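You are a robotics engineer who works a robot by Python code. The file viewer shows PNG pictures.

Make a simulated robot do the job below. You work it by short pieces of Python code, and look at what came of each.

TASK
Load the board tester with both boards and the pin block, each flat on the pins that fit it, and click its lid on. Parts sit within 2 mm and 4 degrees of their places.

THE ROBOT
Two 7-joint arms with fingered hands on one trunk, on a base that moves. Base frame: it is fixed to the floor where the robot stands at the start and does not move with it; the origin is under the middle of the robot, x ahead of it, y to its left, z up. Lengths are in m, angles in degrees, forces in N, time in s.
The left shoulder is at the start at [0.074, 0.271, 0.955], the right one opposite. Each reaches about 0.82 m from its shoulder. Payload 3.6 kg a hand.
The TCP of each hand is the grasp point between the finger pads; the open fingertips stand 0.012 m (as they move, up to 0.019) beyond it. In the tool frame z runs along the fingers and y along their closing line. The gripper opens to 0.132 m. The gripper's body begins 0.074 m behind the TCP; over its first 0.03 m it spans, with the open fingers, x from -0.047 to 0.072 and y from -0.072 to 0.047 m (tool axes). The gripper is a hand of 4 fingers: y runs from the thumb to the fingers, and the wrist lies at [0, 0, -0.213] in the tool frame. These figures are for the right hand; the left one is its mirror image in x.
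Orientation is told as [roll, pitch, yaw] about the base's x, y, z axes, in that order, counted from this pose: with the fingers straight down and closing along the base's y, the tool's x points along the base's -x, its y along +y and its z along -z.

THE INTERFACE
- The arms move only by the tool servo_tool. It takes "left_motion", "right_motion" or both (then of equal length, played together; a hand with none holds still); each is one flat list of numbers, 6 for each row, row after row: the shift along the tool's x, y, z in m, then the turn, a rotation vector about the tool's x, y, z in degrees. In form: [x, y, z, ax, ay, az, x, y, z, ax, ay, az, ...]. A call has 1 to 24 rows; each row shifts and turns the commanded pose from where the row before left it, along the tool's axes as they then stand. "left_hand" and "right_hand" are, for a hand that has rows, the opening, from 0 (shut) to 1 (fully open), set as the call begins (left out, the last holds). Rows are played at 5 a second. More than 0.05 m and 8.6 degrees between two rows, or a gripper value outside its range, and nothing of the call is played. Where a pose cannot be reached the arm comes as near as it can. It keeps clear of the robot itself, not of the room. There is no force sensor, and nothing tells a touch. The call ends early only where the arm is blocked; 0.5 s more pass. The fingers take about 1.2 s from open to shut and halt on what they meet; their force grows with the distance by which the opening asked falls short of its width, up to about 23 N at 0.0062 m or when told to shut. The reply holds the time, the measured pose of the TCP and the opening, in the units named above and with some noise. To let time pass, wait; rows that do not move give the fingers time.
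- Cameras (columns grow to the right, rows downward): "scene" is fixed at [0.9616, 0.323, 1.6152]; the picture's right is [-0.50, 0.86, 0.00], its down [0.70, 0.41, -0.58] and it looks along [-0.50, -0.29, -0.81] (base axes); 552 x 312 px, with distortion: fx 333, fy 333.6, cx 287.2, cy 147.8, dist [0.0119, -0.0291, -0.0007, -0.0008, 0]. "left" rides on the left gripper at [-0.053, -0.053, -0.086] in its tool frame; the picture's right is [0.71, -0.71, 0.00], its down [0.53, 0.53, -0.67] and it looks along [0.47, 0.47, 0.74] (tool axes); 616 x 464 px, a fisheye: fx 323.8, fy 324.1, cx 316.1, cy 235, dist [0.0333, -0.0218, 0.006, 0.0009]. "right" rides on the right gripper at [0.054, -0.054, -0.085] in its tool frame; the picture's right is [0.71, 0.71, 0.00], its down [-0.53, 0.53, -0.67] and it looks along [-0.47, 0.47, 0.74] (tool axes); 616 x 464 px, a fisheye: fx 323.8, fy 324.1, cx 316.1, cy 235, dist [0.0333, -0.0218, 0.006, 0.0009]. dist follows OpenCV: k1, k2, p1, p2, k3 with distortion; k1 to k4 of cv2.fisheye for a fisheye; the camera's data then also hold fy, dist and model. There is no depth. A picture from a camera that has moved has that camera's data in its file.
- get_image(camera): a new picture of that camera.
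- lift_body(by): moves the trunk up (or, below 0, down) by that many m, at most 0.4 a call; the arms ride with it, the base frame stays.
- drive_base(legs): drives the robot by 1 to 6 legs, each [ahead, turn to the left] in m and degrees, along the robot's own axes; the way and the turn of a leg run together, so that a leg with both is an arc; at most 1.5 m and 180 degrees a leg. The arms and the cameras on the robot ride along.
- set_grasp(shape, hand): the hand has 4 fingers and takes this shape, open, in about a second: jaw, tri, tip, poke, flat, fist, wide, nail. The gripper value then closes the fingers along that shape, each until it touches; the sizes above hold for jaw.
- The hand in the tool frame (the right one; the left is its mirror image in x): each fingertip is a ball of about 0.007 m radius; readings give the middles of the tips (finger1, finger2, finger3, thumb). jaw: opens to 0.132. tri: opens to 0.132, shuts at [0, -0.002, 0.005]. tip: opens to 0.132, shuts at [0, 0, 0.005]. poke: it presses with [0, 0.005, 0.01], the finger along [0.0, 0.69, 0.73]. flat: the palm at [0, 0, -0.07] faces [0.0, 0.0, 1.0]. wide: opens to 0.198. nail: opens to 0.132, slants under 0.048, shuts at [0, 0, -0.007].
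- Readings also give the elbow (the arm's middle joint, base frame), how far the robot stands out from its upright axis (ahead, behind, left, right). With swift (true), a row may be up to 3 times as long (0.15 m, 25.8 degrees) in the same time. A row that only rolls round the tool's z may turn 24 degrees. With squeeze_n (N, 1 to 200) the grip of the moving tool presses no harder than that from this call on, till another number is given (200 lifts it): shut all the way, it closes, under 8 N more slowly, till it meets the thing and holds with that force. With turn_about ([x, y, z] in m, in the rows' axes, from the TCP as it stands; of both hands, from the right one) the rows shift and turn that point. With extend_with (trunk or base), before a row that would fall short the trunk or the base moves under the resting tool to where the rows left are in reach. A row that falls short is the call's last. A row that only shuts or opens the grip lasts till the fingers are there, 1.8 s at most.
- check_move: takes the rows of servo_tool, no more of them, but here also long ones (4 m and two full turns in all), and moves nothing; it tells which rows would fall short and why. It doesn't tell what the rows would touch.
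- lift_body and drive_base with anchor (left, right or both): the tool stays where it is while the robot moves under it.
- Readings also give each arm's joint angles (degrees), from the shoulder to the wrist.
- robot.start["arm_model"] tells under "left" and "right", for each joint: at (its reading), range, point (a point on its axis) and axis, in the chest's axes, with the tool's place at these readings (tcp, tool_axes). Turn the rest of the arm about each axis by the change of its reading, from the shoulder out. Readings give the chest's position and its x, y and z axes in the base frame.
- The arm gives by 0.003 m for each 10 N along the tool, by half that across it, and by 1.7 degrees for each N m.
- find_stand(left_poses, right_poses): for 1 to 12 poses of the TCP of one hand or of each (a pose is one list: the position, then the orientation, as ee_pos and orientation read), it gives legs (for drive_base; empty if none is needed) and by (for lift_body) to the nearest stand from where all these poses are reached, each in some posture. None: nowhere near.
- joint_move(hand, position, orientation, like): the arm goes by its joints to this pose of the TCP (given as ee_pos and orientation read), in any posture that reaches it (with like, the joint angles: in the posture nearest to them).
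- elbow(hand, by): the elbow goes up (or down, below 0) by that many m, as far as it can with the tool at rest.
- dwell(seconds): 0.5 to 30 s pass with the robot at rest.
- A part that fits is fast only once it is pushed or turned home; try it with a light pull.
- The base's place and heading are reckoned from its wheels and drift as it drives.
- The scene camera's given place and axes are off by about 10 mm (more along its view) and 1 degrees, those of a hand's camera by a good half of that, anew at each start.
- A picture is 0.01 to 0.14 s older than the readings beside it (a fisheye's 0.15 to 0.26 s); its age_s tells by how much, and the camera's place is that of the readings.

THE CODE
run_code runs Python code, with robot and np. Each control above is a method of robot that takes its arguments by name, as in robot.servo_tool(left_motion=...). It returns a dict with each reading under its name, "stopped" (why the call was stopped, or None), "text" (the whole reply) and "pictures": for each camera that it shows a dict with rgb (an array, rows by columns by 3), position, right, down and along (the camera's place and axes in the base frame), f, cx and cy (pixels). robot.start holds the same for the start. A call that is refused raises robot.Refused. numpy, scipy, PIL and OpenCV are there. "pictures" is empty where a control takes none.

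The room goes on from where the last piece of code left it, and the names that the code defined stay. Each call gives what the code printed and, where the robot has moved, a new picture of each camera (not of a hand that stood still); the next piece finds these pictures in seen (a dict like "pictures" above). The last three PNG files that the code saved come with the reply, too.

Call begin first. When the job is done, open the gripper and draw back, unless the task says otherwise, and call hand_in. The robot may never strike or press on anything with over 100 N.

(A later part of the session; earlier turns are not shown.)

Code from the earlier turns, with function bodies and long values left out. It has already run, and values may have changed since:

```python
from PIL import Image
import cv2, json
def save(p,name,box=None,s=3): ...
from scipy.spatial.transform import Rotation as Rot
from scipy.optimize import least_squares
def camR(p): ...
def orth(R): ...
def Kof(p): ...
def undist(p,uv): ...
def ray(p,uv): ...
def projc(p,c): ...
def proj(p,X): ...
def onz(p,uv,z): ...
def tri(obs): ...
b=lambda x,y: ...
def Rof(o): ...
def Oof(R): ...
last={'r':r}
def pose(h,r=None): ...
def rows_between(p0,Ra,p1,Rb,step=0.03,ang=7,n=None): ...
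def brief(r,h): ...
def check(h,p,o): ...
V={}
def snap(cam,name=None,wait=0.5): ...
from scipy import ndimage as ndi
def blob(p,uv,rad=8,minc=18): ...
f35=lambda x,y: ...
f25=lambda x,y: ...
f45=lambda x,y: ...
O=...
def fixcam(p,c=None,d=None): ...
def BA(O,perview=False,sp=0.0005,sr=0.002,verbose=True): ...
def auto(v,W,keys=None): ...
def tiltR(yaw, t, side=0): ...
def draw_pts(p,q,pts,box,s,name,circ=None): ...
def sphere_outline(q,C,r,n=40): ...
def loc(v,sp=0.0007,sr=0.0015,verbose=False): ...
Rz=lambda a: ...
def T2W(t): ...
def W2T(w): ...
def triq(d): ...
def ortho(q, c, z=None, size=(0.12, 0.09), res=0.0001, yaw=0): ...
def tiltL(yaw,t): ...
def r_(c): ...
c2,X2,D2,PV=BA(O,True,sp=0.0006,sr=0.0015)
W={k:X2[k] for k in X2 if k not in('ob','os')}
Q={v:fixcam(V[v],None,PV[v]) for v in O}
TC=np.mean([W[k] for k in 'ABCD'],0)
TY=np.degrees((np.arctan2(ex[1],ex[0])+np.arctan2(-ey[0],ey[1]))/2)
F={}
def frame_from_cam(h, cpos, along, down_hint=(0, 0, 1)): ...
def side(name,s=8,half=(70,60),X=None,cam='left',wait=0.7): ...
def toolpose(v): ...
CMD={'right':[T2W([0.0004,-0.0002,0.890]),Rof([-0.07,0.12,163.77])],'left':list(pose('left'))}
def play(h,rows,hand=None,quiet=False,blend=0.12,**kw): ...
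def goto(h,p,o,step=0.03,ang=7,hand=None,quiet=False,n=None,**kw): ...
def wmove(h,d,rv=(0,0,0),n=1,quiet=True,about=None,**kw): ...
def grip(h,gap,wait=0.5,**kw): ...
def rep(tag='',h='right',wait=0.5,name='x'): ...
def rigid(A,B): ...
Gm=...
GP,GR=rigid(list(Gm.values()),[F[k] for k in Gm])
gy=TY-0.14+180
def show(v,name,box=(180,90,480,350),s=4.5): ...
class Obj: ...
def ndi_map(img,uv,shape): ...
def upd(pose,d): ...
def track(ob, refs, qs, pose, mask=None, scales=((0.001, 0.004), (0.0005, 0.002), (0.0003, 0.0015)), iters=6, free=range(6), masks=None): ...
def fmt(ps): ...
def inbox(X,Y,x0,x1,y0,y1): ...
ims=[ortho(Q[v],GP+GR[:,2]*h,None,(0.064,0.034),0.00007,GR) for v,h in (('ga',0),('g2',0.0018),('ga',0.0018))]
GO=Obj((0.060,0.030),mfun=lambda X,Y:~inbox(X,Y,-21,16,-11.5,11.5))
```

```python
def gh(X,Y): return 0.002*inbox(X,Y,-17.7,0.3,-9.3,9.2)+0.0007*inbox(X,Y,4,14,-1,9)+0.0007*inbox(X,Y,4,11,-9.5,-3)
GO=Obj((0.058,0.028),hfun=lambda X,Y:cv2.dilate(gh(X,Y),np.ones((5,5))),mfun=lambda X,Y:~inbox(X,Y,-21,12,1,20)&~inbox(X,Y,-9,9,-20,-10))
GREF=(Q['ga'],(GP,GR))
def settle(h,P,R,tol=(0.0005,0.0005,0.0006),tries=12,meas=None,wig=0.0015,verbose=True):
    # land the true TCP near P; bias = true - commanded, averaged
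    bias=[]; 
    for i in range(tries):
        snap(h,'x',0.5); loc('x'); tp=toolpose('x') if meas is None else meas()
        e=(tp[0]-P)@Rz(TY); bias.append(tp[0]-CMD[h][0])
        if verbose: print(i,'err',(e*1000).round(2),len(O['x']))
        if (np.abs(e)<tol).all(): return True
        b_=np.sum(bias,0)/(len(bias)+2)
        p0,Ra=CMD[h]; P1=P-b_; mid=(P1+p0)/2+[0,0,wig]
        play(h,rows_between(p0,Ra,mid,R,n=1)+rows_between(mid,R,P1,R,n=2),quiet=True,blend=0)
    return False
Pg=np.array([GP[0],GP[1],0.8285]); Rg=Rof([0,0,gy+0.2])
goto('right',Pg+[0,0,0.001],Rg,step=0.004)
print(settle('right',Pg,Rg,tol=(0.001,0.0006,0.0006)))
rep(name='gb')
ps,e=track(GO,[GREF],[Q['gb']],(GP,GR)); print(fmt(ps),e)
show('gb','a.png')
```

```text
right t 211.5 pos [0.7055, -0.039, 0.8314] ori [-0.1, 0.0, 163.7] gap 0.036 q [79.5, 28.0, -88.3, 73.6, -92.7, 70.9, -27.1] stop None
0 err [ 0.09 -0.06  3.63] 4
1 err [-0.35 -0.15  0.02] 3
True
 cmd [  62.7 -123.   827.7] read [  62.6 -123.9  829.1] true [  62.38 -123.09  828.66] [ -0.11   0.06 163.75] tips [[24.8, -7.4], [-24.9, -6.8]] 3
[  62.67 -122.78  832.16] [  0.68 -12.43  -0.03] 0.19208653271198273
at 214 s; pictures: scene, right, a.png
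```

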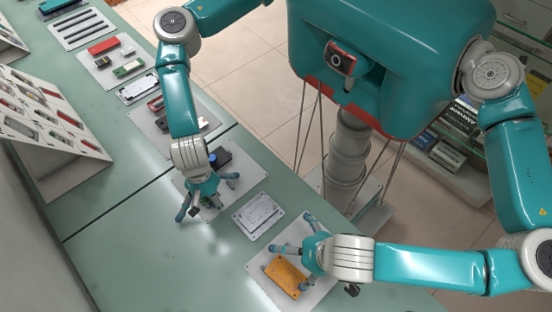

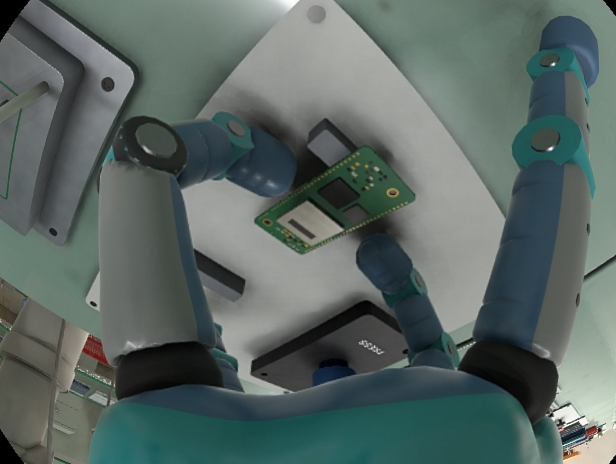

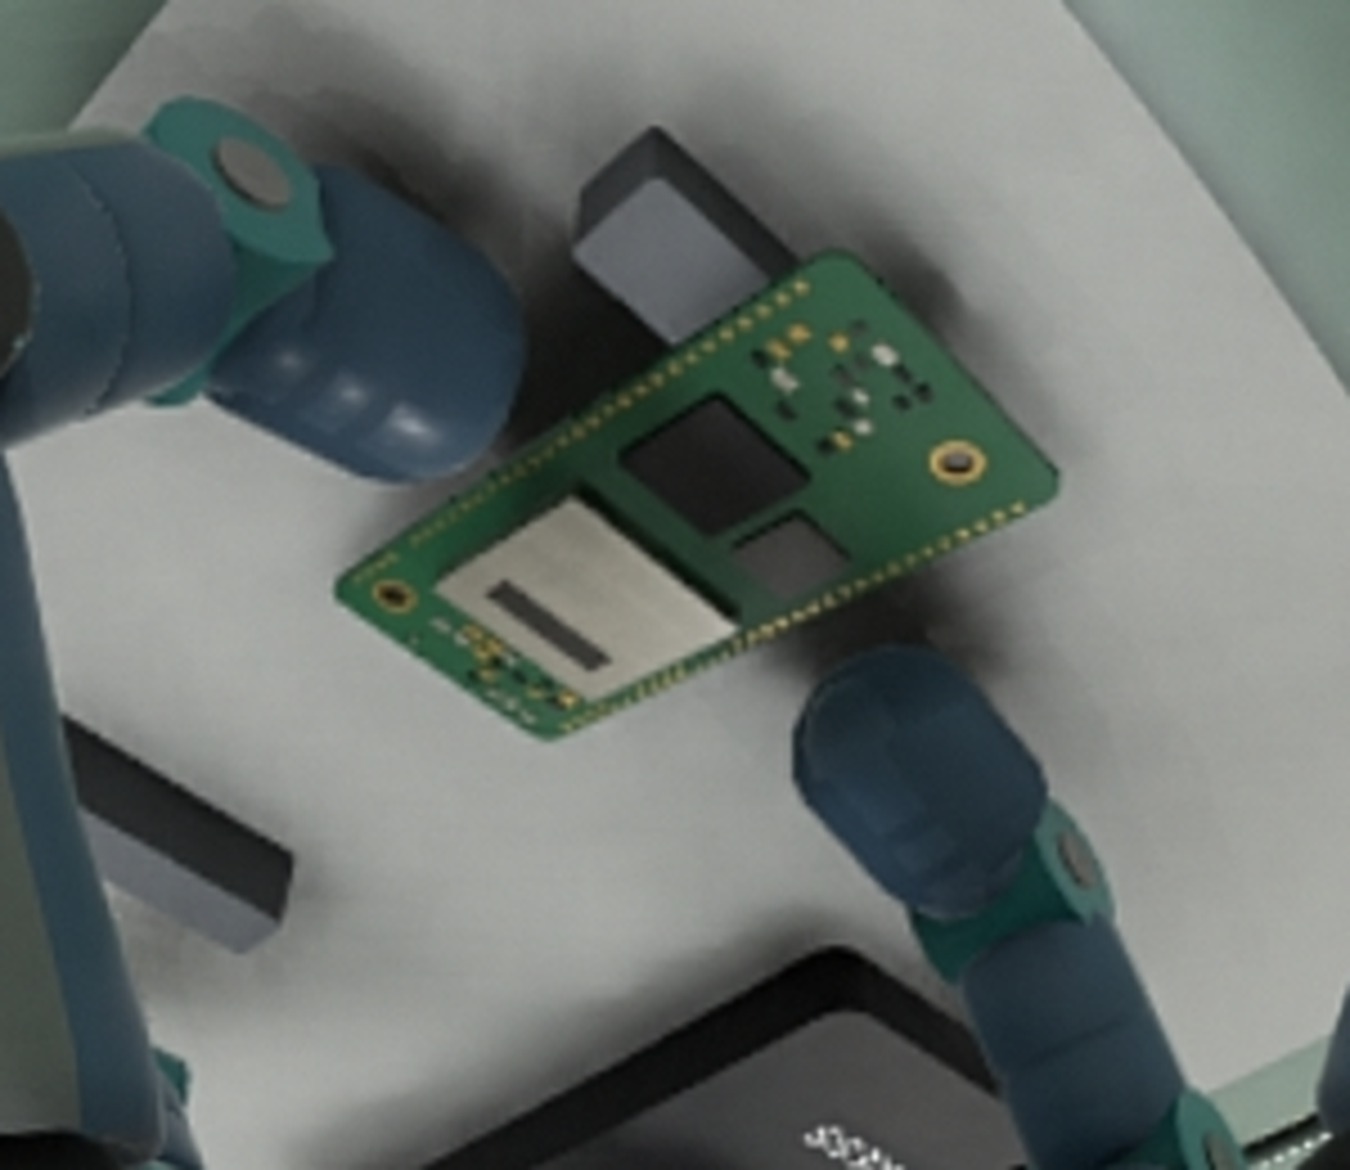

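```python
Pg=np.array([GP[0],GP[1],0.8272])
print(settle('right',Pg,Rg,tol=(0.001,0.0007,0.0005)))
rep(name='gb'); ps0,e=track(GO,[GREF],[Q['gb']],(GP,GR)); print(fmt(ps0),e)
GO.M=~inbox(GO.X,GO.Y,-19,11,5,20)&~inbox(GO.X,GO.Y,-9,9,-20,-10)
grip('right',0,squeeze_n=4,wait=1.0)
rep(name='gc'); ps,e=track(GO,[(Q['gb'],ps0)],[Q['gc']],ps0); print(fmt(ps),e)
def inhand(ps,v):
    P,R=toolpose(v); return R.T@(ps[0]-P),R.T@ps[1]
def fmth(ih): return f"inhand {(ih[0]*1000).round(2)} {Rot.from_matrix(np.diag([1,-1,-1.])@ih[1]).as_euler('xyz',degrees=True).round(2)}"
print(fmth(inhand(ps,'gc')))
show('gc','a.png')
```

```text
0 err [-0.43 -0.01  1.45] 3
1 err [ 1.27 -0.39  0.27] 3
2 err [-0.98 -0.64  0.96] 3
3 err [-0.71 -0.23 -0.97] 3
4 err [-0.56 -1.33 -1.  ] 3
5 err [ 0.04  1.73 -0.04] 4
6 err [-2.33 -0.77  1.2 ] 3
7 err [-1.33  0.43  0.45] 3
8 err [-0.87 -0.25  0.77] 3
9 err [-0.89 -0.25  1.06] 4
10 err [ 0.47 -0.9   1.46] 3
11 err [ 0.66 -1.63 -1.07] 3
False
 cmd [  63.4 -122.5  826.6] read [  62.6 -124.3  828.7] true [  62.72 -123.79  828.59] [ -0.1    0.01 163.72] tips [[24.8, -7.4], [-24.9, -6.8]] 3
[  62.72 -122.9   832.51] [  0.58 -12.53  -0.04] 0.19736425578594208
gap 0.022 [[0.0891, -0.0001, -0.0027], [0.0003, 0.0162, -0.0069], [-0.089, -0.0001, -0.0034], [-0.0006, -0.0183, -0.0064]]
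 cmd [  63.4 -122.5  826.6] read [  62.5 -124.2  829.4] true [  62.58 -124.1   828.01] [ -0.09   0.08 163.74] tips [[16.2, -6.9], [-18.3, -6.4]] 3
[  62.91 -122.38  832.55] [  0.53 -12.57  -0.11] 0.16246363520622253
inhand [ 0.34 -1.73 -4.54] [  0.44 -12.49  -0.25]
at 234 s; pictures: scene, right, a.png
```

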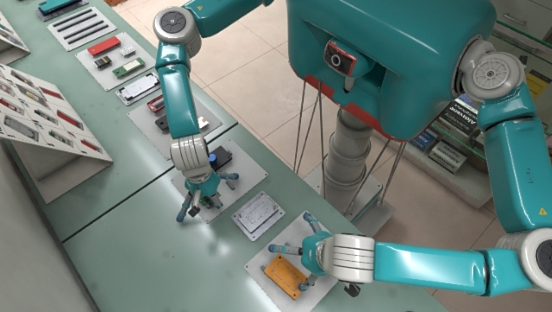

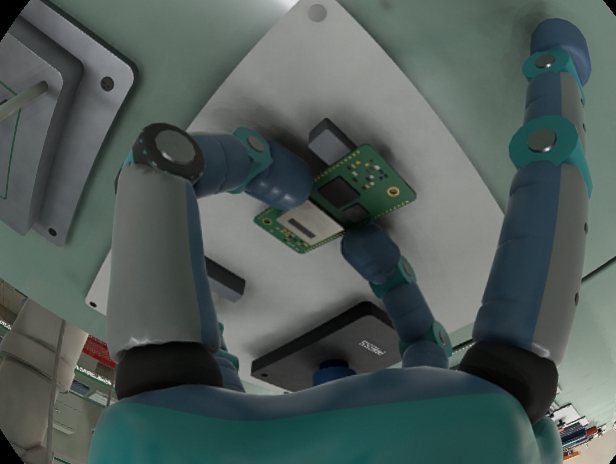

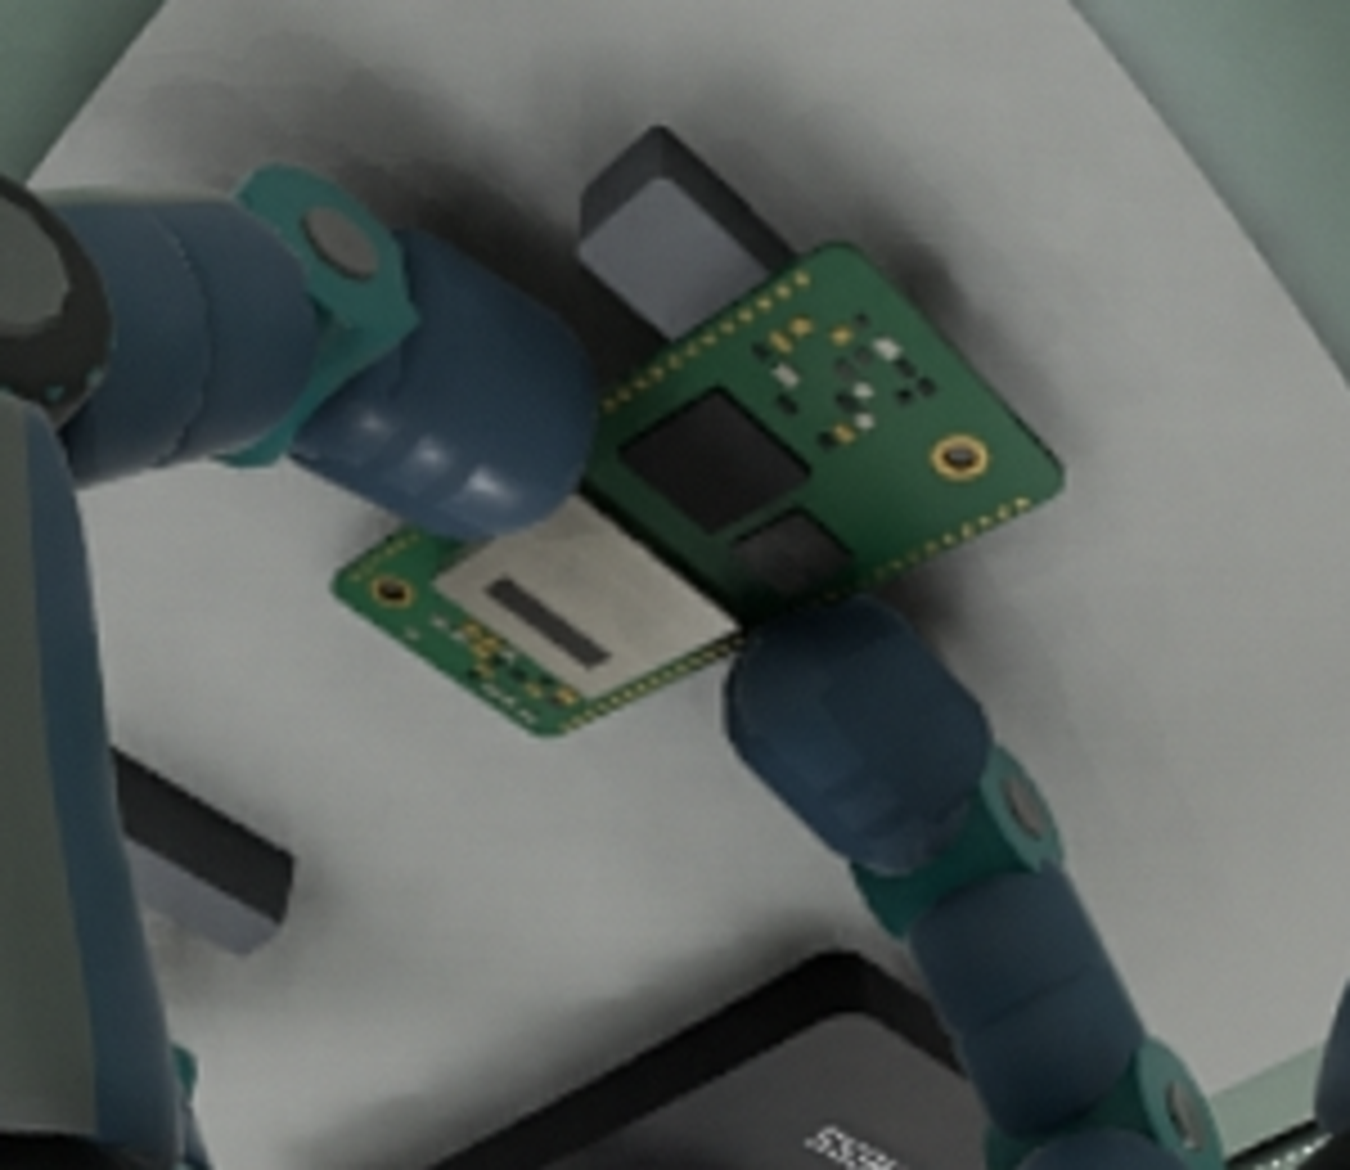

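```python
GREF2=(Q['gc'],ps); GIH=inhand(ps,'gc')
def held(h,ob,ref,ih,name='x',wait=0.5,tag='',scales=((0.0006,0.003),(0.0003,0.0015))):
    snap(h,name,wait); loc(name); P,R=toolpose(name)
    ps,e=track(ob,[ref],[Q[name]],(P+R@ih[0],R@ih[1]),scales=scales); ih=inhand(ps,name)
    print(tag,'t',last['r']['time'],'obj',fmt(ps),fmth(ih),'fit %.2f'%e,'gap',last['r'][h+'_finger_gap'],len(O[name]))
    return ps,ih
wmove('right',[0,0,0.005],n=3,blend=0)
for i in range(3): ps,GIH=held('right',GO,GREF2,GIH,wait=1.5)
print(last['r']['right_fingertips'])
show('x','a.png')
```

```text
t 236.7 obj [  62.82 -123.11  836.06] [ 1.71 -9.88 -0.22] inhand [ 0.92  0.54 -2.8 ] [ 1.63 -9.87 -0.37] fit 0.15 gap 0.0207 4
 t 238.2 obj [  62.76 -123.1   836.03] [ 1.72 -9.86 -0.24] inhand [ 0.9   0.45 -2.78] [ 1.65 -9.85 -0.39] fit 0.15 gap 0.0207 4
 t 239.7 obj [  62.76 -123.09  836.03] [ 1.7  -9.86 -0.22] inhand [ 0.89  0.45 -2.79] [ 1.63 -9.85 -0.37] fit 0.15 gap 0.0207 4
[[0.0882, -0.0004, -0.0024], [0.0003, 0.0164, -0.0056], [-0.0877, 0.0001, -0.0015], [-0.0006, -0.0183, -0.0064]]
at 240 s; pictures: scene, right, a.png
```

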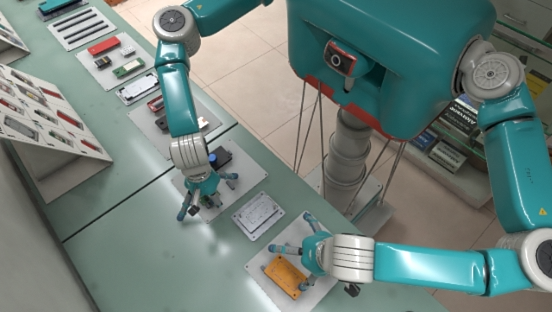

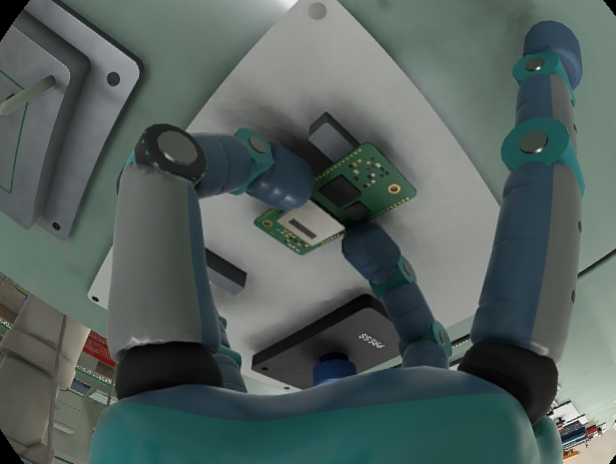

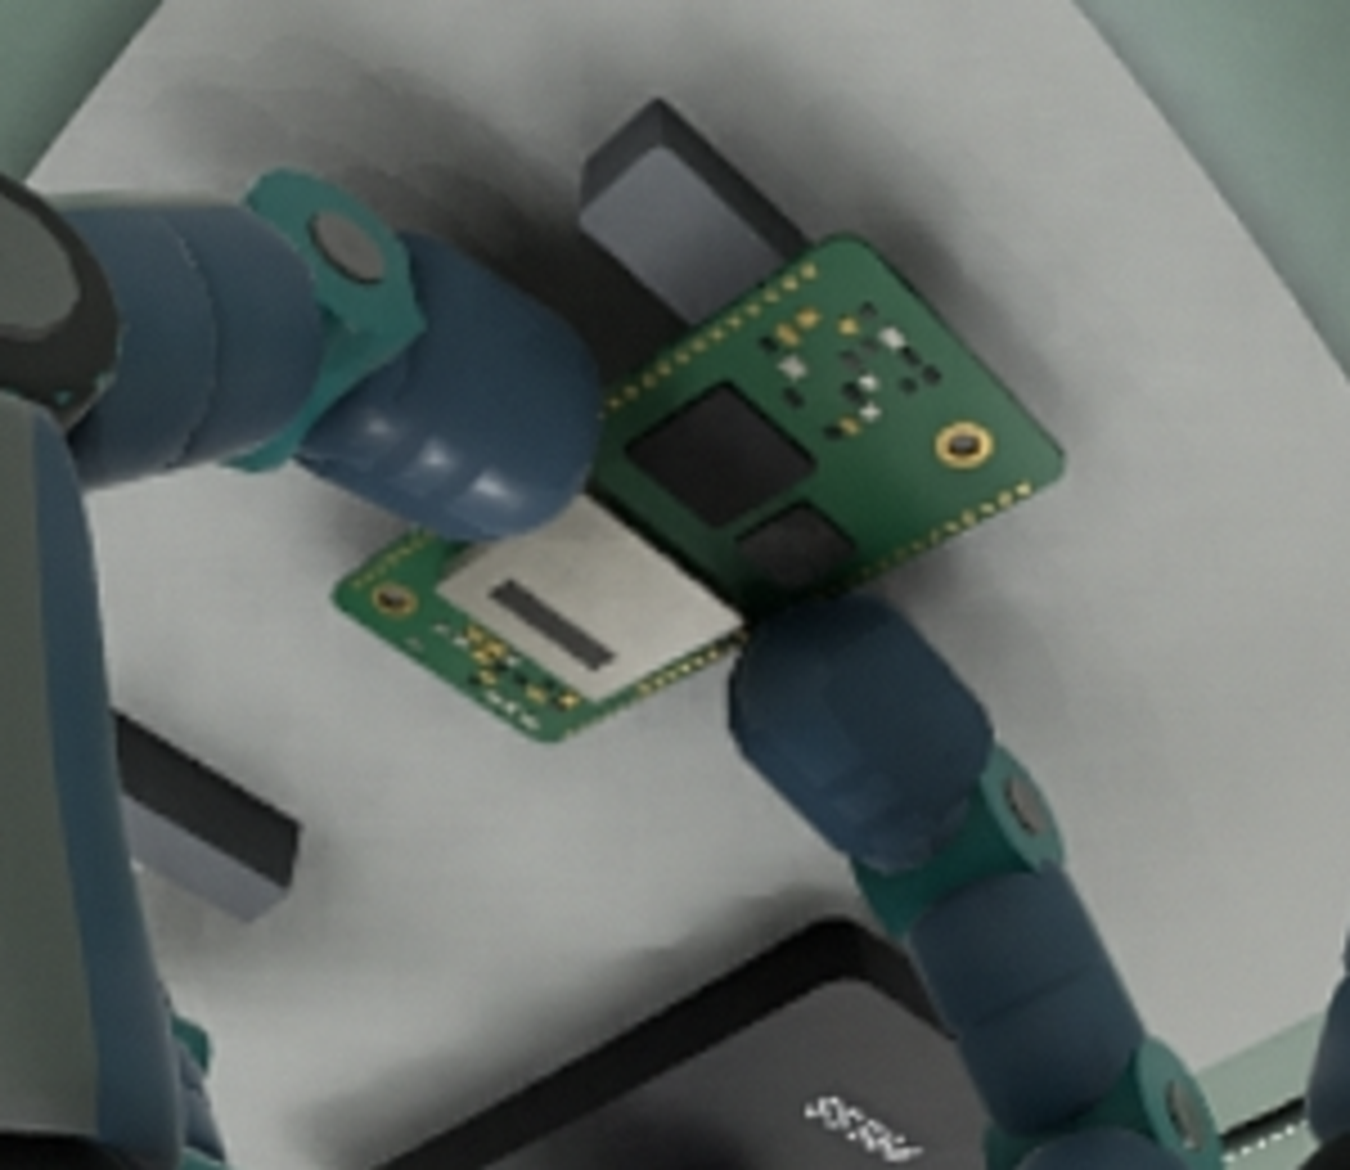

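```python
wmove('right',[0,0,0.012],n=3)
ps,GIH=held('right',GO,GREF2,GIH)
goto('right',T2W([0.0245,-0.115,0.844]),Rg,step=0.01)
ps,GIH=held('right',GO,GREF2,GIH)
for z in (0.838,0.836,0.8345):
    goto('right',T2W([0.0245,-0.115,z]),Rg,step=0.002,quiet=True,blend=0)
    ps,GIH=held('right',GO,GREF2,GIH,tag=z)
show('x','a.png')
```

```text
t 241.2 obj [  62.49 -123.33  848.15] [ 1.75 -9.65 -0.2 ] inhand [-0.06  0.15 -2.44] [ 1.72 -9.65 -0.35] fit 0.19 gap 0.0207 4
right t 242.4 pos [0.6698, -0.0218, 0.8437] ori [-0.1, 0.0, 163.7] gap 0.0207 q [80.5, 31.2, -88.7, 85.8, -94.7, 71.5, -17.6] stop None
 t 242.9 obj [  23.35 -115.65  847.52] [ 1.75 -9.54 -0.3 ] inhand [-0.67  0.59 -3.72] [ 1.65 -9.51 -0.4 ] fit 0.20 gap 0.0207 2
0.838 t 244.4 obj [  24.04 -115.29  841.62] [ 1.74 -9.6  -0.41] inhand [ 0.85 -0.6  -3.8 ] [ 1.61 -9.59 -0.47] fit 0.19 gap 0.0207 3
0.836 t 245.4 obj [  23.21 -115.    840.43] [ 1.69 -9.65 -0.32] inhand [ 0.69 -1.46 -4.29] [ 1.63 -9.58 -0.4 ] fit 0.18 gap 0.0207 3
0.8345 t 246.6 obj [  23.78 -114.88  838.56] [ 1.76 -5.68 -0.26] inhand [ 0.56 -1.4  -3.44] [ 1.67 -5.67 -0.31] fit 0.20 gap 0.0207 3
at 247 s; pictures: scene, right, a.png
```

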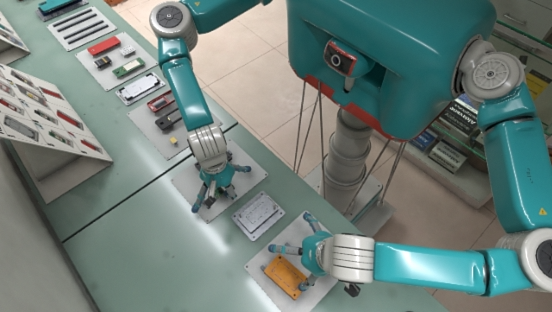

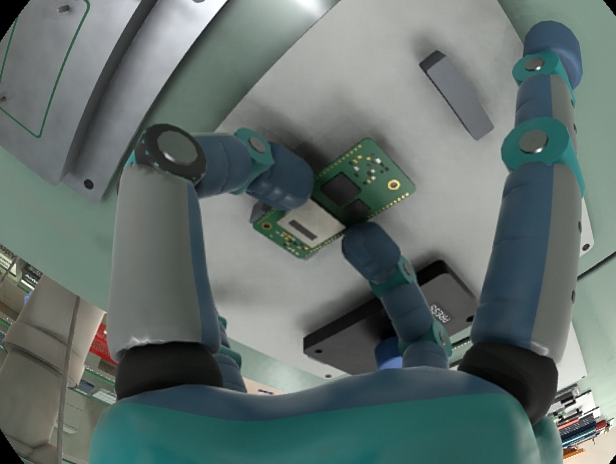

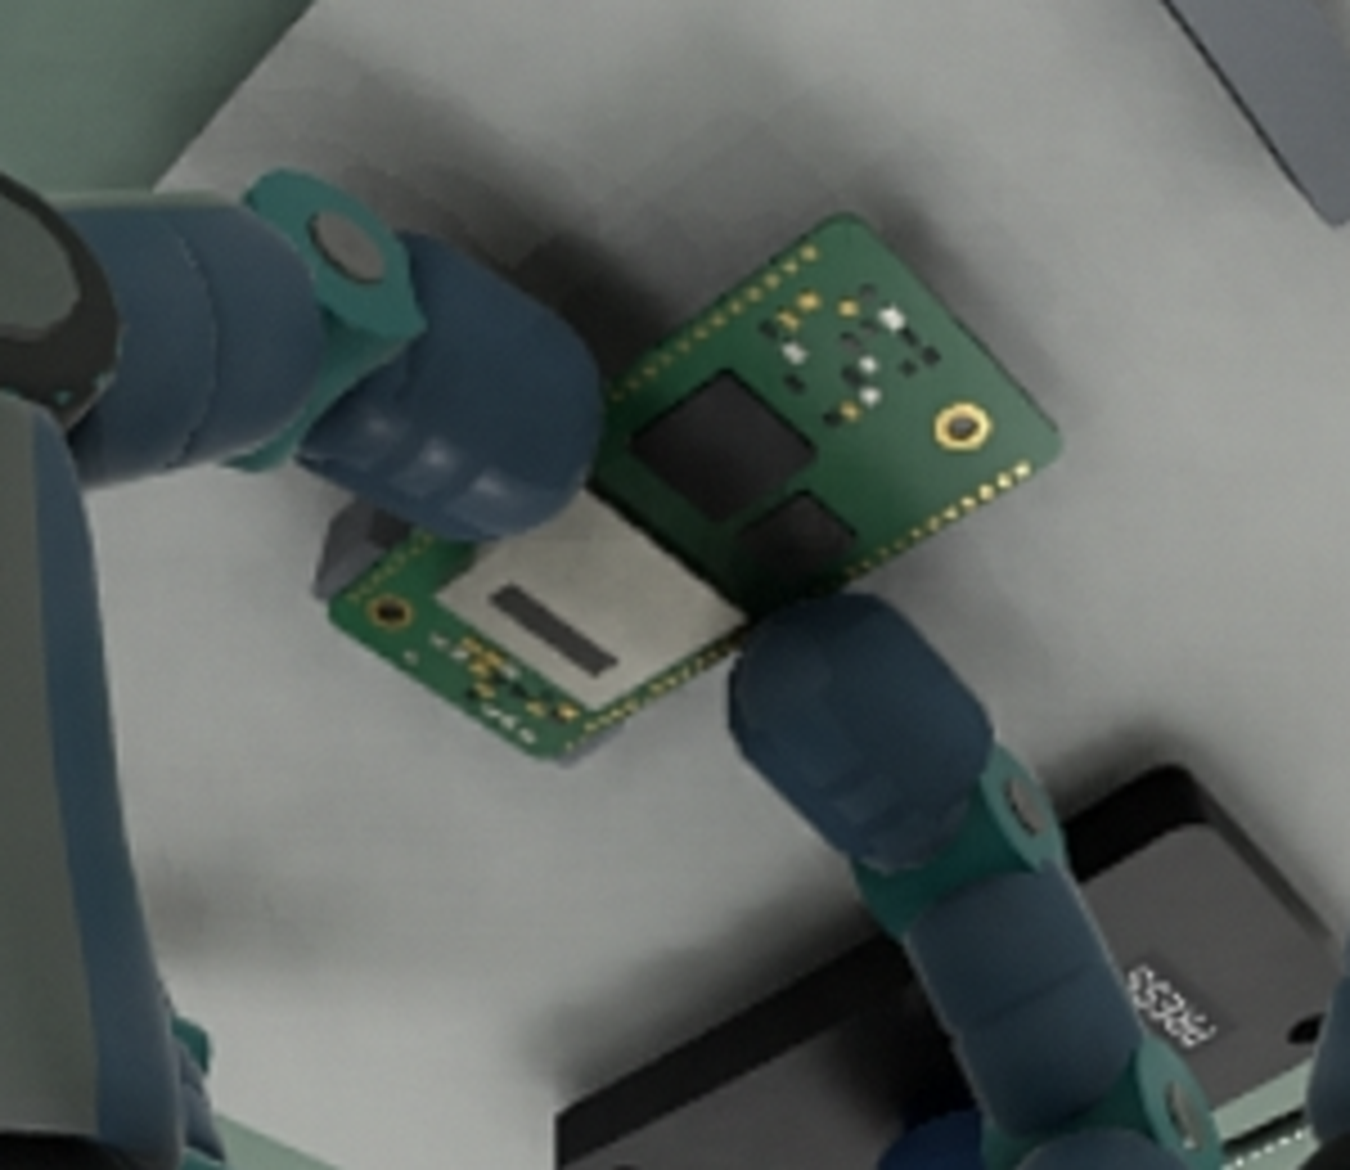

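```python
MOUNT={}
for h in ('right','left'):
    L=[];Rs=[]
    for v in V:
        p=V[v]
        if p['cam']!=h: continue
        P0,Rt=pose(h,p['prev']); q0=fixcam(p)
        L.append(Rt.T@(q0['position']-P0)); Rs.append(Rt.T@camR(q0))
    L=np.array(L); print(h,(L*1000).round(1).tolist())
    MOUNT[h]=(np.median(L,0),Rot.from_matrix(np.array(Rs)).mean().as_matrix()); print(MOUNT[h][0],L.std(0))
```

```text
right [[46.0, -51.9, -92.1], [45.8, -50.6, -91.3], [46.3, -48.4, -92.6], [45.4, -51.1, -90.5], [46.7, -50.6, -91.3], [47.4, -52.0, -92.2], [45.3, -50.9, -91.1], [46.7, -51.5, -91.6], [47.7, -52.7, -91.9], [45.4, -52.2, -91.2], [46.4, -49.4, -91.2], [45.0, -50.9, -91.0], [45.4, -51.4, -92.2], [44.1, -50.2, -90.4], [45.4, -49.9, -92.2], [45.7, -51.7, -92.3], [46.6, -51.6, -91.3], [46.8, -50.3, -92.9], [46.6, -51.2, -90.3], [46.7, -51.5, -91.6]]
[ 0.0461 -0.0512 -0.0915] [0.0009 0.001  0.0007]
left [[-51.8, -55.2, -95.0], [-50.5, -56.4, -95.5], [-51.0, -55.4, -94.3], [-50.2, -57.9, -94.4], [-48.3, -56.1, -94.7], [-48.5, -58.4, -94.3], [-50.3, -57.3, -95.7], [-51.3, -58.2, -93.1], [-51.8, -57.7, -95.4], [-51.0, -58.2, -94.2], [-51.0, -55.9, -93.9], [-49.2, -54.8, -95.1]]
[-0.0507 -0.0569 -0.0946] [0.0011 0.0013 0.0007]
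at 247 s; pictures: none, as the robot has not moved
```

```python
for h in ('right','left'):
    L=[]
    for v in Q:
        p=V[v]
        if p['cam']!=h: continue
        P0,Rt=pose(h,p['prev']); L.append(Rt.T@(Q[v]['position']-P0))
    MOUNT[h]=(np.mean(L,0),MOUNT[h][1]); print(h,MOUNT[h][0],np.std(L,0))
def toolpose(v):
    q=Q[v]; t,Rm=MOUNT[q['cam']]; R=orth(camR(q))@Rm.T
    return q['position']-R@t,R
_play=play
def play(h,rows,hand=None,quiet=False,blend=0.0,**kw): return _play(h,rows,hand,quiet,blend,**kw)
def held(h,ob,ref,ih,name='x',wait=0.5,tag='',scales=((0.0006,0.003),(0.0003,0.0015))):
    snap(h,name,wait); loc(name); P,R=toolpose(name)
    ps,e=track(ob,[ref],[Q[name]],(P+R@ih[0],R@ih[1]),scales=scales); ih=inhand(ps,name)
    print(tag,'cmd',(W2T(CMD[h][0])*1000).round(1),'tcp',(W2T(P)*1000).round(2),'obj',fmt(ps),fmth(ih),'fit %.2f'%e,'gap',last['r'][h+'_finger_gap'],len(O[name]))
    return ps,ih
GIH=inhand(ps,'x')
ps,GIH=held('right',GO,GREF2,GIH)
for i in range(4):
    wmove('right',[0,0,-0.0008],n=1)
    ps,GIH=held('right',GO,GREF2,GIH)
    if Rot.from_matrix(Rz(-TY)@ps[1]).as_euler('xyz',degrees=True)[1]>-1.0: break
show('x','a.png')
```

```text
right [ 0.0461 -0.0511 -0.0914] [0.0007 0.0008 0.0007]
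left [-0.0505 -0.0569 -0.0947] [0.001  0.0009 0.0007]
 cmd [  24.5 -115.   834.5] tcp [  23.71 -115.73  834.99] obj [  23.82 -114.94  838.57] [ 1.75 -5.69 -0.29] inhand [ 0.12 -0.8  -3.59] [ 1.62 -5.71 -0.32] fit 0.20 gap 0.0207 3
 cmd [  24.5 -115.   833.7] tcp [  23.   -115.62  834.  ] obj [  23.19 -114.8   837.58] [ 1.61 -3.92 -0.16] inhand [ 0.19 -0.83 -3.58] [ 1.58 -3.92 -0.28] fit 0.22 gap 0.0207 3
 cmd [  24.5 -115.   832.9] tcp [  23.96 -115.75  833.02] obj [  24.13 -115.12  836.42] [ 1.04 -0.89  0.12] inhand [ 0.17 -0.63 -3.4 ] [ 0.92 -0.94  0.08] fit 0.26 gap 0.0204 3
at 249 s; pictures: scene, a.png
```

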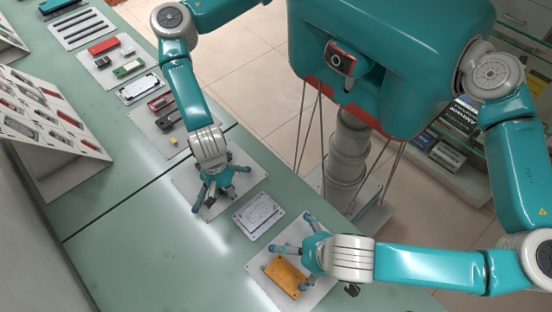

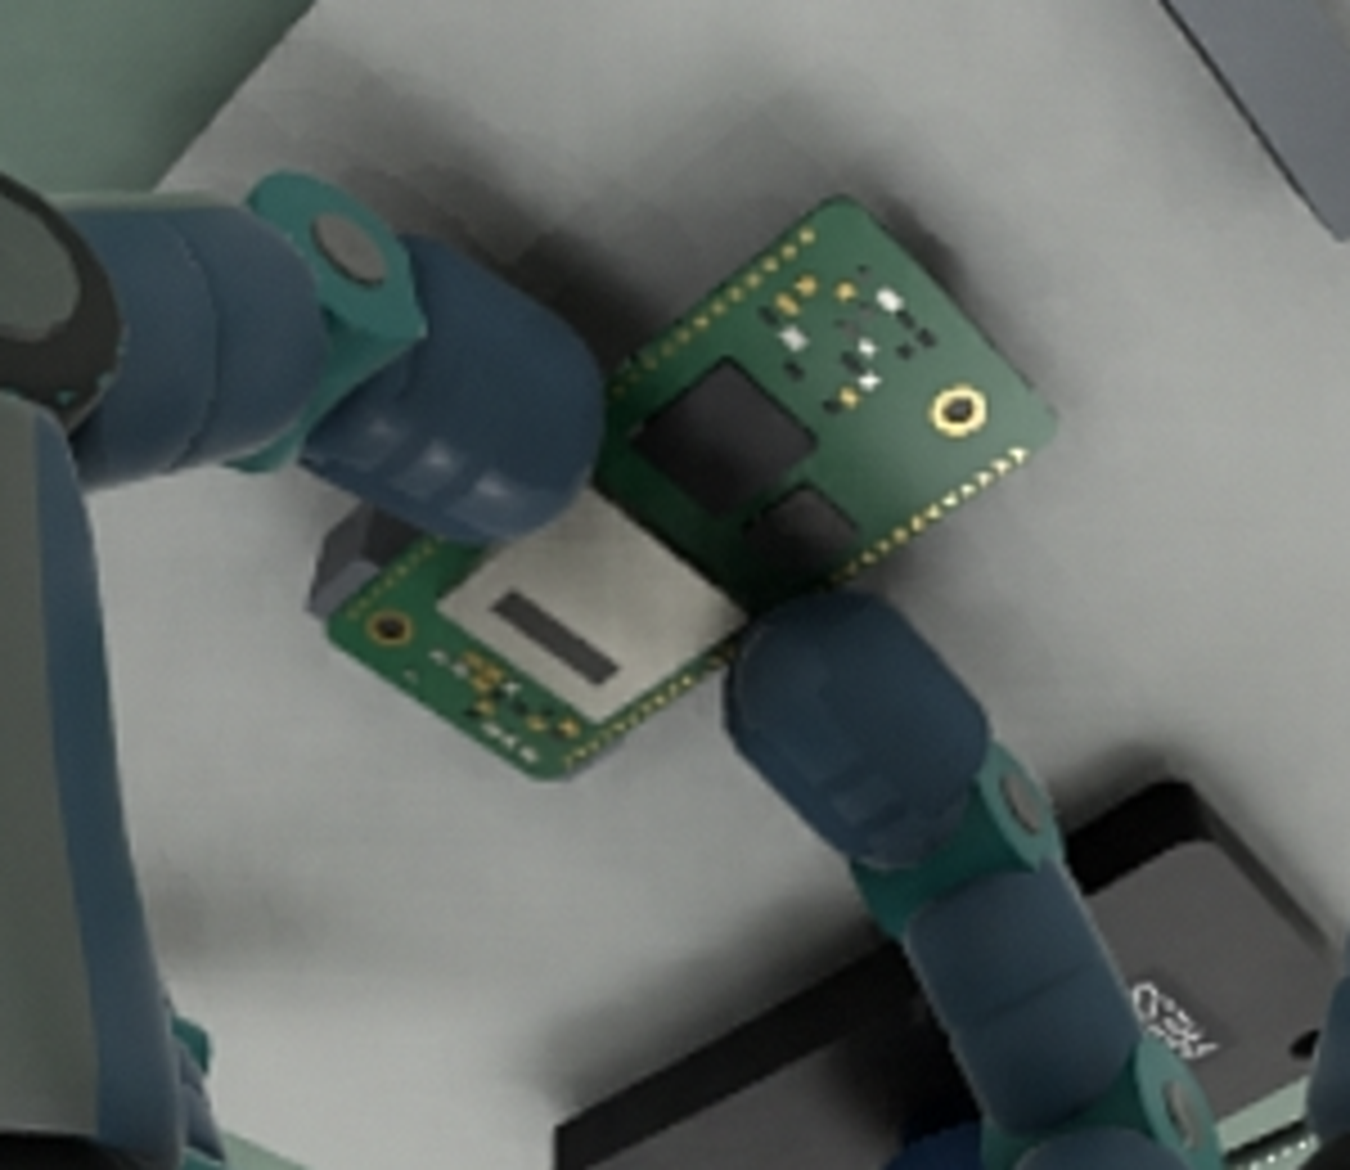

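```python
wmove('right',[0,0,0.006],n=2)
ps,GIH=held('right',GO,GREF2,GIH)
goto('right',T2W([0.02,-0.11,0.875]),Rg,step=0.012,quiet=True)
goto('right',T2W([0,0,0.875]),Rg,step=0.015,quiet=True)
ps,GIH=held('right',GO,GREF2,GIH)
goto('right',T2W([0,-0.0005,0.846]),Rg,step=0.008,quiet=True)
ps,GIH=held('right',GO,GREF2,GIH,name='gd'); print(list(O['gd']))
show('gd','a.png')
Image.fromarray(np.hstack([ortho(Q['gd'],ps[0],None,(0.064,0.034),0.00007,ps[1]),ortho(Q['gd'],T2W([0,0,0.8374]),None,(0.064,0.034),0.00007,TY)])).save('c.png')
side('b.png',8,(60,45))
```

```text
cmd [  24.5 -115.   838.9] tcp [  23.88 -115.73  839.15] obj [  24.   -115.16  842.47] [ 1.11 -0.82  0.07] inhand [ 0.12 -0.58 -3.32] [ 0.96 -0.9   0.1 ] fit 0.26 gap 0.0204 3
 cmd [  0.   0. 875.] tcp [  1.62   0.16 875.32] obj [  1.57   0.53 878.31] [ 1.12 -0.65  0.04] inhand [-0.05 -0.37 -2.99] [ 1.03 -0.63 -0.05] fit 0.30 gap 0.0204 5
 cmd [ -0.   -0.5 846. ] tcp [  0.61  -0.49 845.59] obj [  0.62  -0.03 848.69] [ 1.14 -0.79  0.09] inhand [ 0.01 -0.47 -3.1 ] [ 1.04 -0.76  0.02] fit 0.27 gap 0.0204 6
['A', 'C', 'D', 'L1', 'R2', 'R3']
at 256 s; pictures: scene, right, a.png, c.png, b.png
```

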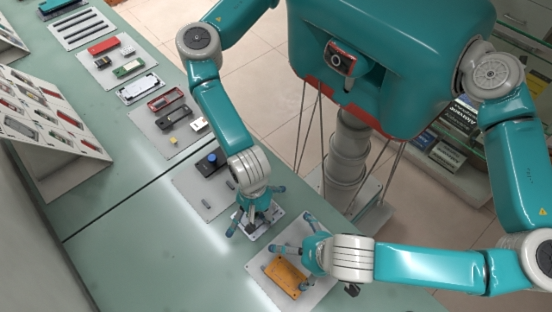

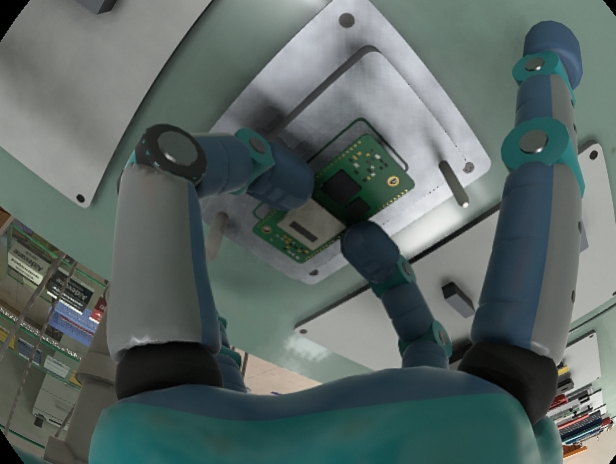

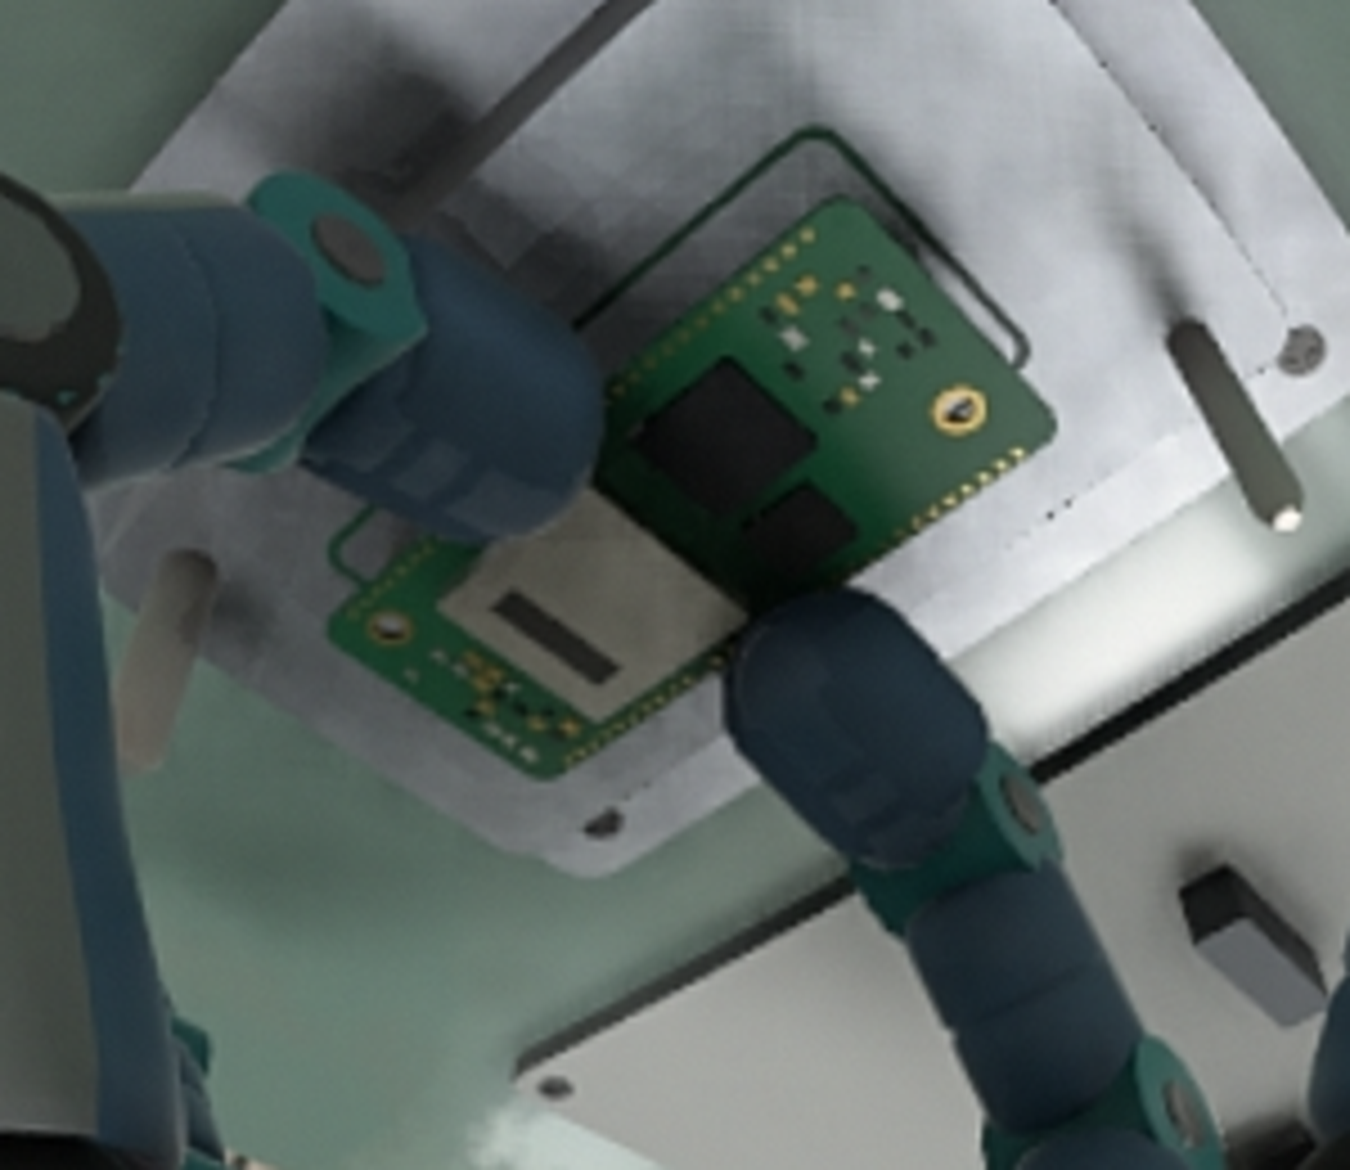

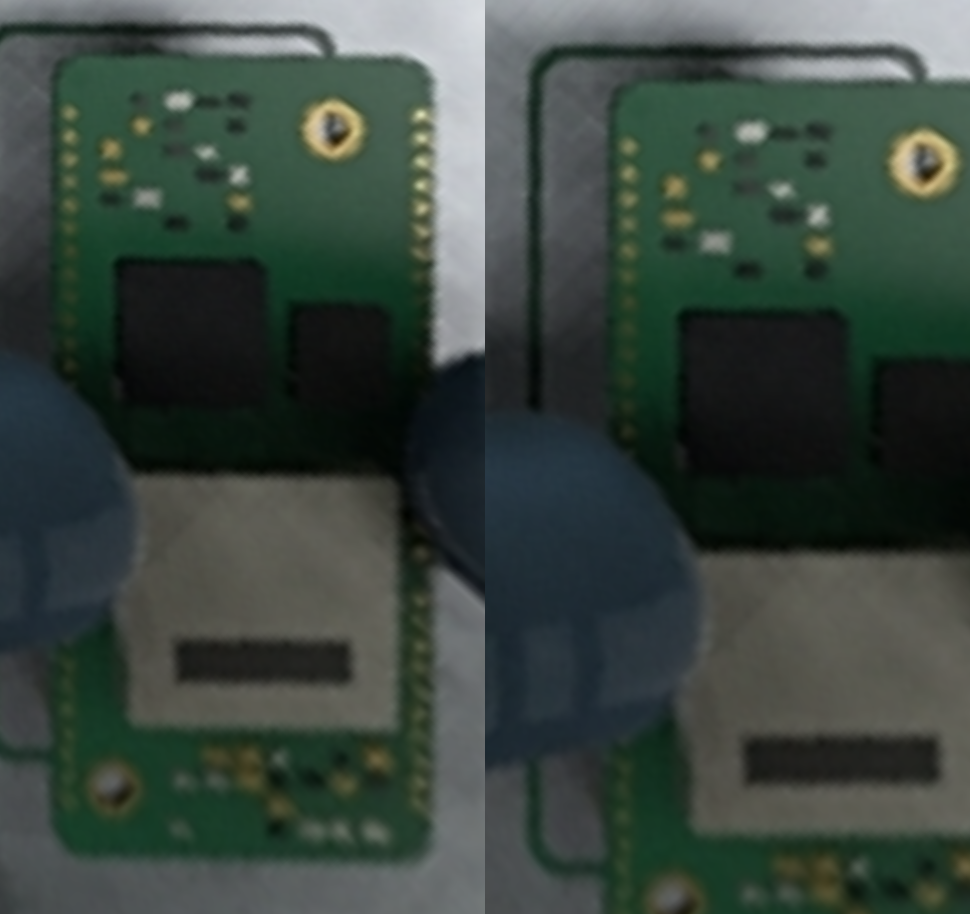

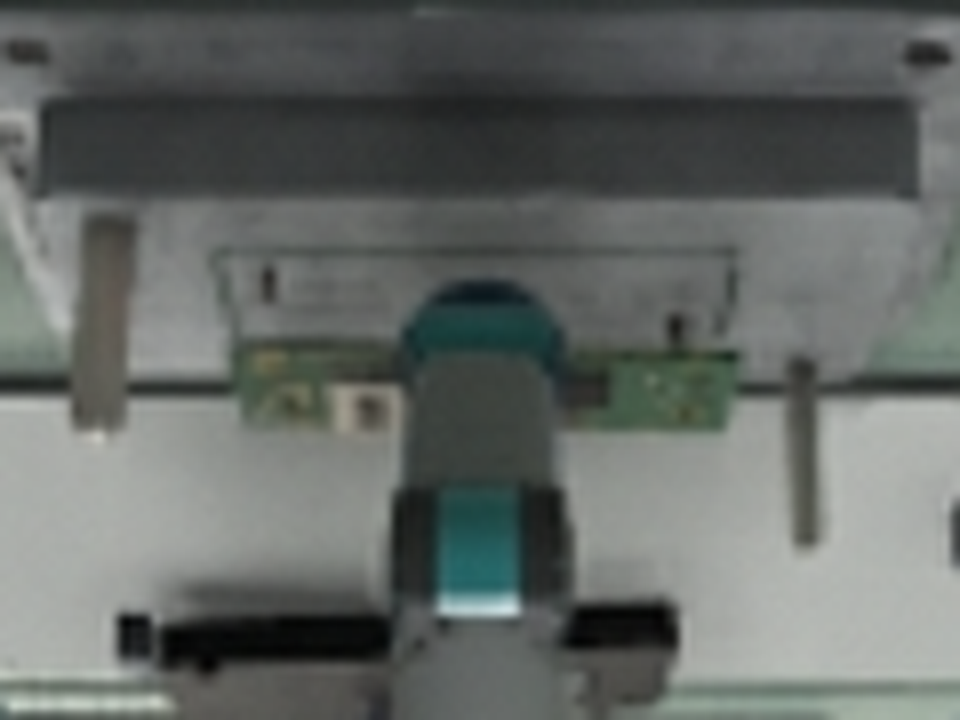

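```python
def profile(q,P,N,half=0.0012,n=25,along=None):
    t=np.linspace(-half,half,n); pts=P[None]+t[:,None]*N[None]
    offs=[0] if along is None else np.linspace(-0.0008,0.0008,5)
    out=0
    for o in offs:
        uv=proj(q,pts+(0 if along is None else o*along))
        out=out+np.array([ndi.map_coordinates(q['rgb'][...,c].astype(float),[uv[:,1],uv[:,0]],order=1,mode='nearest') for c in range(3)]).T
    return t,out/len(offs)
def line_obs(q,samples):
    res=[]
    for P,N in samples:
        A=np.cross(N,[0,0,1.]); t,pr=profile(q,P,N,along=A); g=pr[:,0]
        base=np.linspace(g[:2].mean(),g[-2:].mean(),len(g)); d=(base-g)/base
        e0,e1=pr[:2].mean(0),pr[-2:].mean(0)
        if d.max()<0.3 or abs(np.log(e0[0]/e1[0]))>0.3 or max(abs(np.log(e0[1]/e0[0])),abs(np.log(e1[1]/e1[0])))>0.14: continue
        w=np.maximum(d-0.4*d.max(),0); c=(w*t).sum()/w.sum()
        if abs(c)>0.0007: continue
        res.append((P,N,proj(q,P+c*N)[0]))
    return res
def outline_samples(c,R,hx,hy):
    S_=[]
    for x in np.arange(-hx+0.004,hx-0.003,0.004):
        for s in (1,-1): S_.append((c+R@np.array([x,s*hy,0]),R[:,1]))
    for y in np.arange(-hy+0.0035,hy-0.003,0.003):
        for s in (1,-1): S_.append((c+R@np.array([s*hx,y,0]),R[:,0]))
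    return S_
LINES=outline_samples(T2W([0,0,0.8374]),Rz(TY),0.02855,0.0135)
def dot_free(q,k):
    # is the screw head fully clear of the raised platform as seen from the camera
    if k not in 'ABCD': return True
    c=W2T(q['position']); x=W2T(W[k])
    for a in np.linspace(0,2*np.pi,8,endpoint=False):
        e=x+0.0035*np.array([np.cos(a),np.sin(a),0])
        for zt in np.linspace(0.828,TOPZ,6):
            h=e+(c-e)*(zt-e[2])/(c[2]-e[2])
            if abs(h[0])<0.046 and abs(h[1])<0.028: return False
    return True
TOPZ=0.8374
def loc(v,sp=0.0008,sr=0.0012,verbose=False):
    p=V[v]; q0=fixcam(p); o={k:uv for k,uv in auto(v,W).items() if dot_free(q0,k)}; L=[]
    def res(d):
        q=fixcam(p,None,d); out=[d[:3]/sp,d[3:]/sr]
        if o: out.append(((proj(q,np.array([W[k] for k in o]))-np.array(list(o.values())))/0.25).ravel())
        if L:
            P=np.array([l[0] for l in L]);N=np.array([l[1] for l in L]);U=np.array([l[2] for l in L])
            D=ray(q,U); X=q['position']+D*((P[:,2]-q['position'][2])/D[:,2])[:,None]
            out.append(((X-P)*N).sum(1)/0.00012)
        return np.concatenate(out)
    s=least_squares(res,np.zeros(6),x_scale=1e-3,loss='soft_l1',f_scale=1.5)
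    if LINES and np.linalg.norm(q0['position']-TC)<0.2:
        for it in range(2):
            L=line_obs(fixcam(p,None,s.x),LINES); s=least_squares(res,s.x,x_scale=1e-3,loss='soft_l1',f_scale=1.5)
    Q[v]=fixcam(p,None,s.x); O[v]=o; PV[v]=s.x; Q[v]['nl']=len(L)
    if verbose: print(v,list(o),'lines',len(L),'d',(s.x[:3]*1000).round(2),np.degrees(s.x[3:]).round(2),'res',s.fun[6:].round(1))
    return Q[v]
print(W2T(toolpose('gd')[0])*1000); loc('gd',verbose=True); print(W2T(toolpose('gd')[0])*1000)
GOAL=T2W([0,0,0])
def step_to(h,ps,goal_xy,z,goalR=None,gain=1.0,n=2):
    d=np.r_[(goal_xy[:2]-ps[0][:2])*gain,z-ps[0][2]]@Rz(TY)
    rv=(0,0,0)
    if goalR is not None: rv=np.degrees(Rot.from_matrix(goalR@ps[1].T).as_rotvec())@Rz(TY)
    wmove(h,d,rv,n=n,about=ps[0])
ps,GIH=held('right',GO,GREF2,GIH)
step_to('right',ps,GOAL,0.8462,Rz(TY))
ps,GIH=held('right',GO,GREF2,GIH)
for z in (0.8455,0.8450):
    step_to('right',ps,GOAL,z)
    ps,GIH=held('right',GO,GREF2,GIH); print(Q['x']['nl'])
```

```text
[  0.6123  -0.4942 845.5869]
gd ['D', 'L1', 'R2', 'R3'] lines 9 d [ 1.07 -0.36 -0.69] [-0.03  0.03 -0.  ] res [-0.2  0.1  0.2  0.1  0.7  0.8 -0.7  1.2 -0.3 -0.2 -0.1 -0.1 -0.5 -0.  -0.5 -0.7 -0.2]
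[  0.7482  -0.5016 845.6077]
 cmd [ -0.   -0.5 846. ] tcp [  0.82  -0.55 845.86] obj [  0.83  -0.07 848.97] [ 1.13 -0.76  0.11] inhand [ 0.01 -0.48 -3.1 ] [ 1.06 -0.78  0.02] fit 0.28 gap 0.0204 4
 cmd [ -0.9  -0.5 843.3] tcp [ -0.16  -1.14 842.36] obj [ -0.07  -0.56 845.55] [-0.01 -0.34  0.22] inhand [ 0.06 -0.52 -3.2 ] [ 1.03 -0.85  0.05] fit 0.26 gap 0.0203 4
 cmd [ -0.8   0.1 843.2] tcp [ -0.94   0.35 843.13] obj [ -0.87   0.91 846.28] [-0.   -0.3   0.17] inhand [ 0.05 -0.5  -3.16] [ 1.03 -0.8   0.03] fit 0.27 gap 0.0203 4
10
 cmd [  0.1  -0.8 841.9] tcp [ -0.06   0.2  842.07] obj [  0.     0.76 845.21] [-0.06 -0.34  0.15] inhand [ 0.04 -0.5  -3.15] [ 0.98 -0.8   0.02] fit 0.26 gap 0.0203 4
9
at 260 s; pictures: scene, right
```

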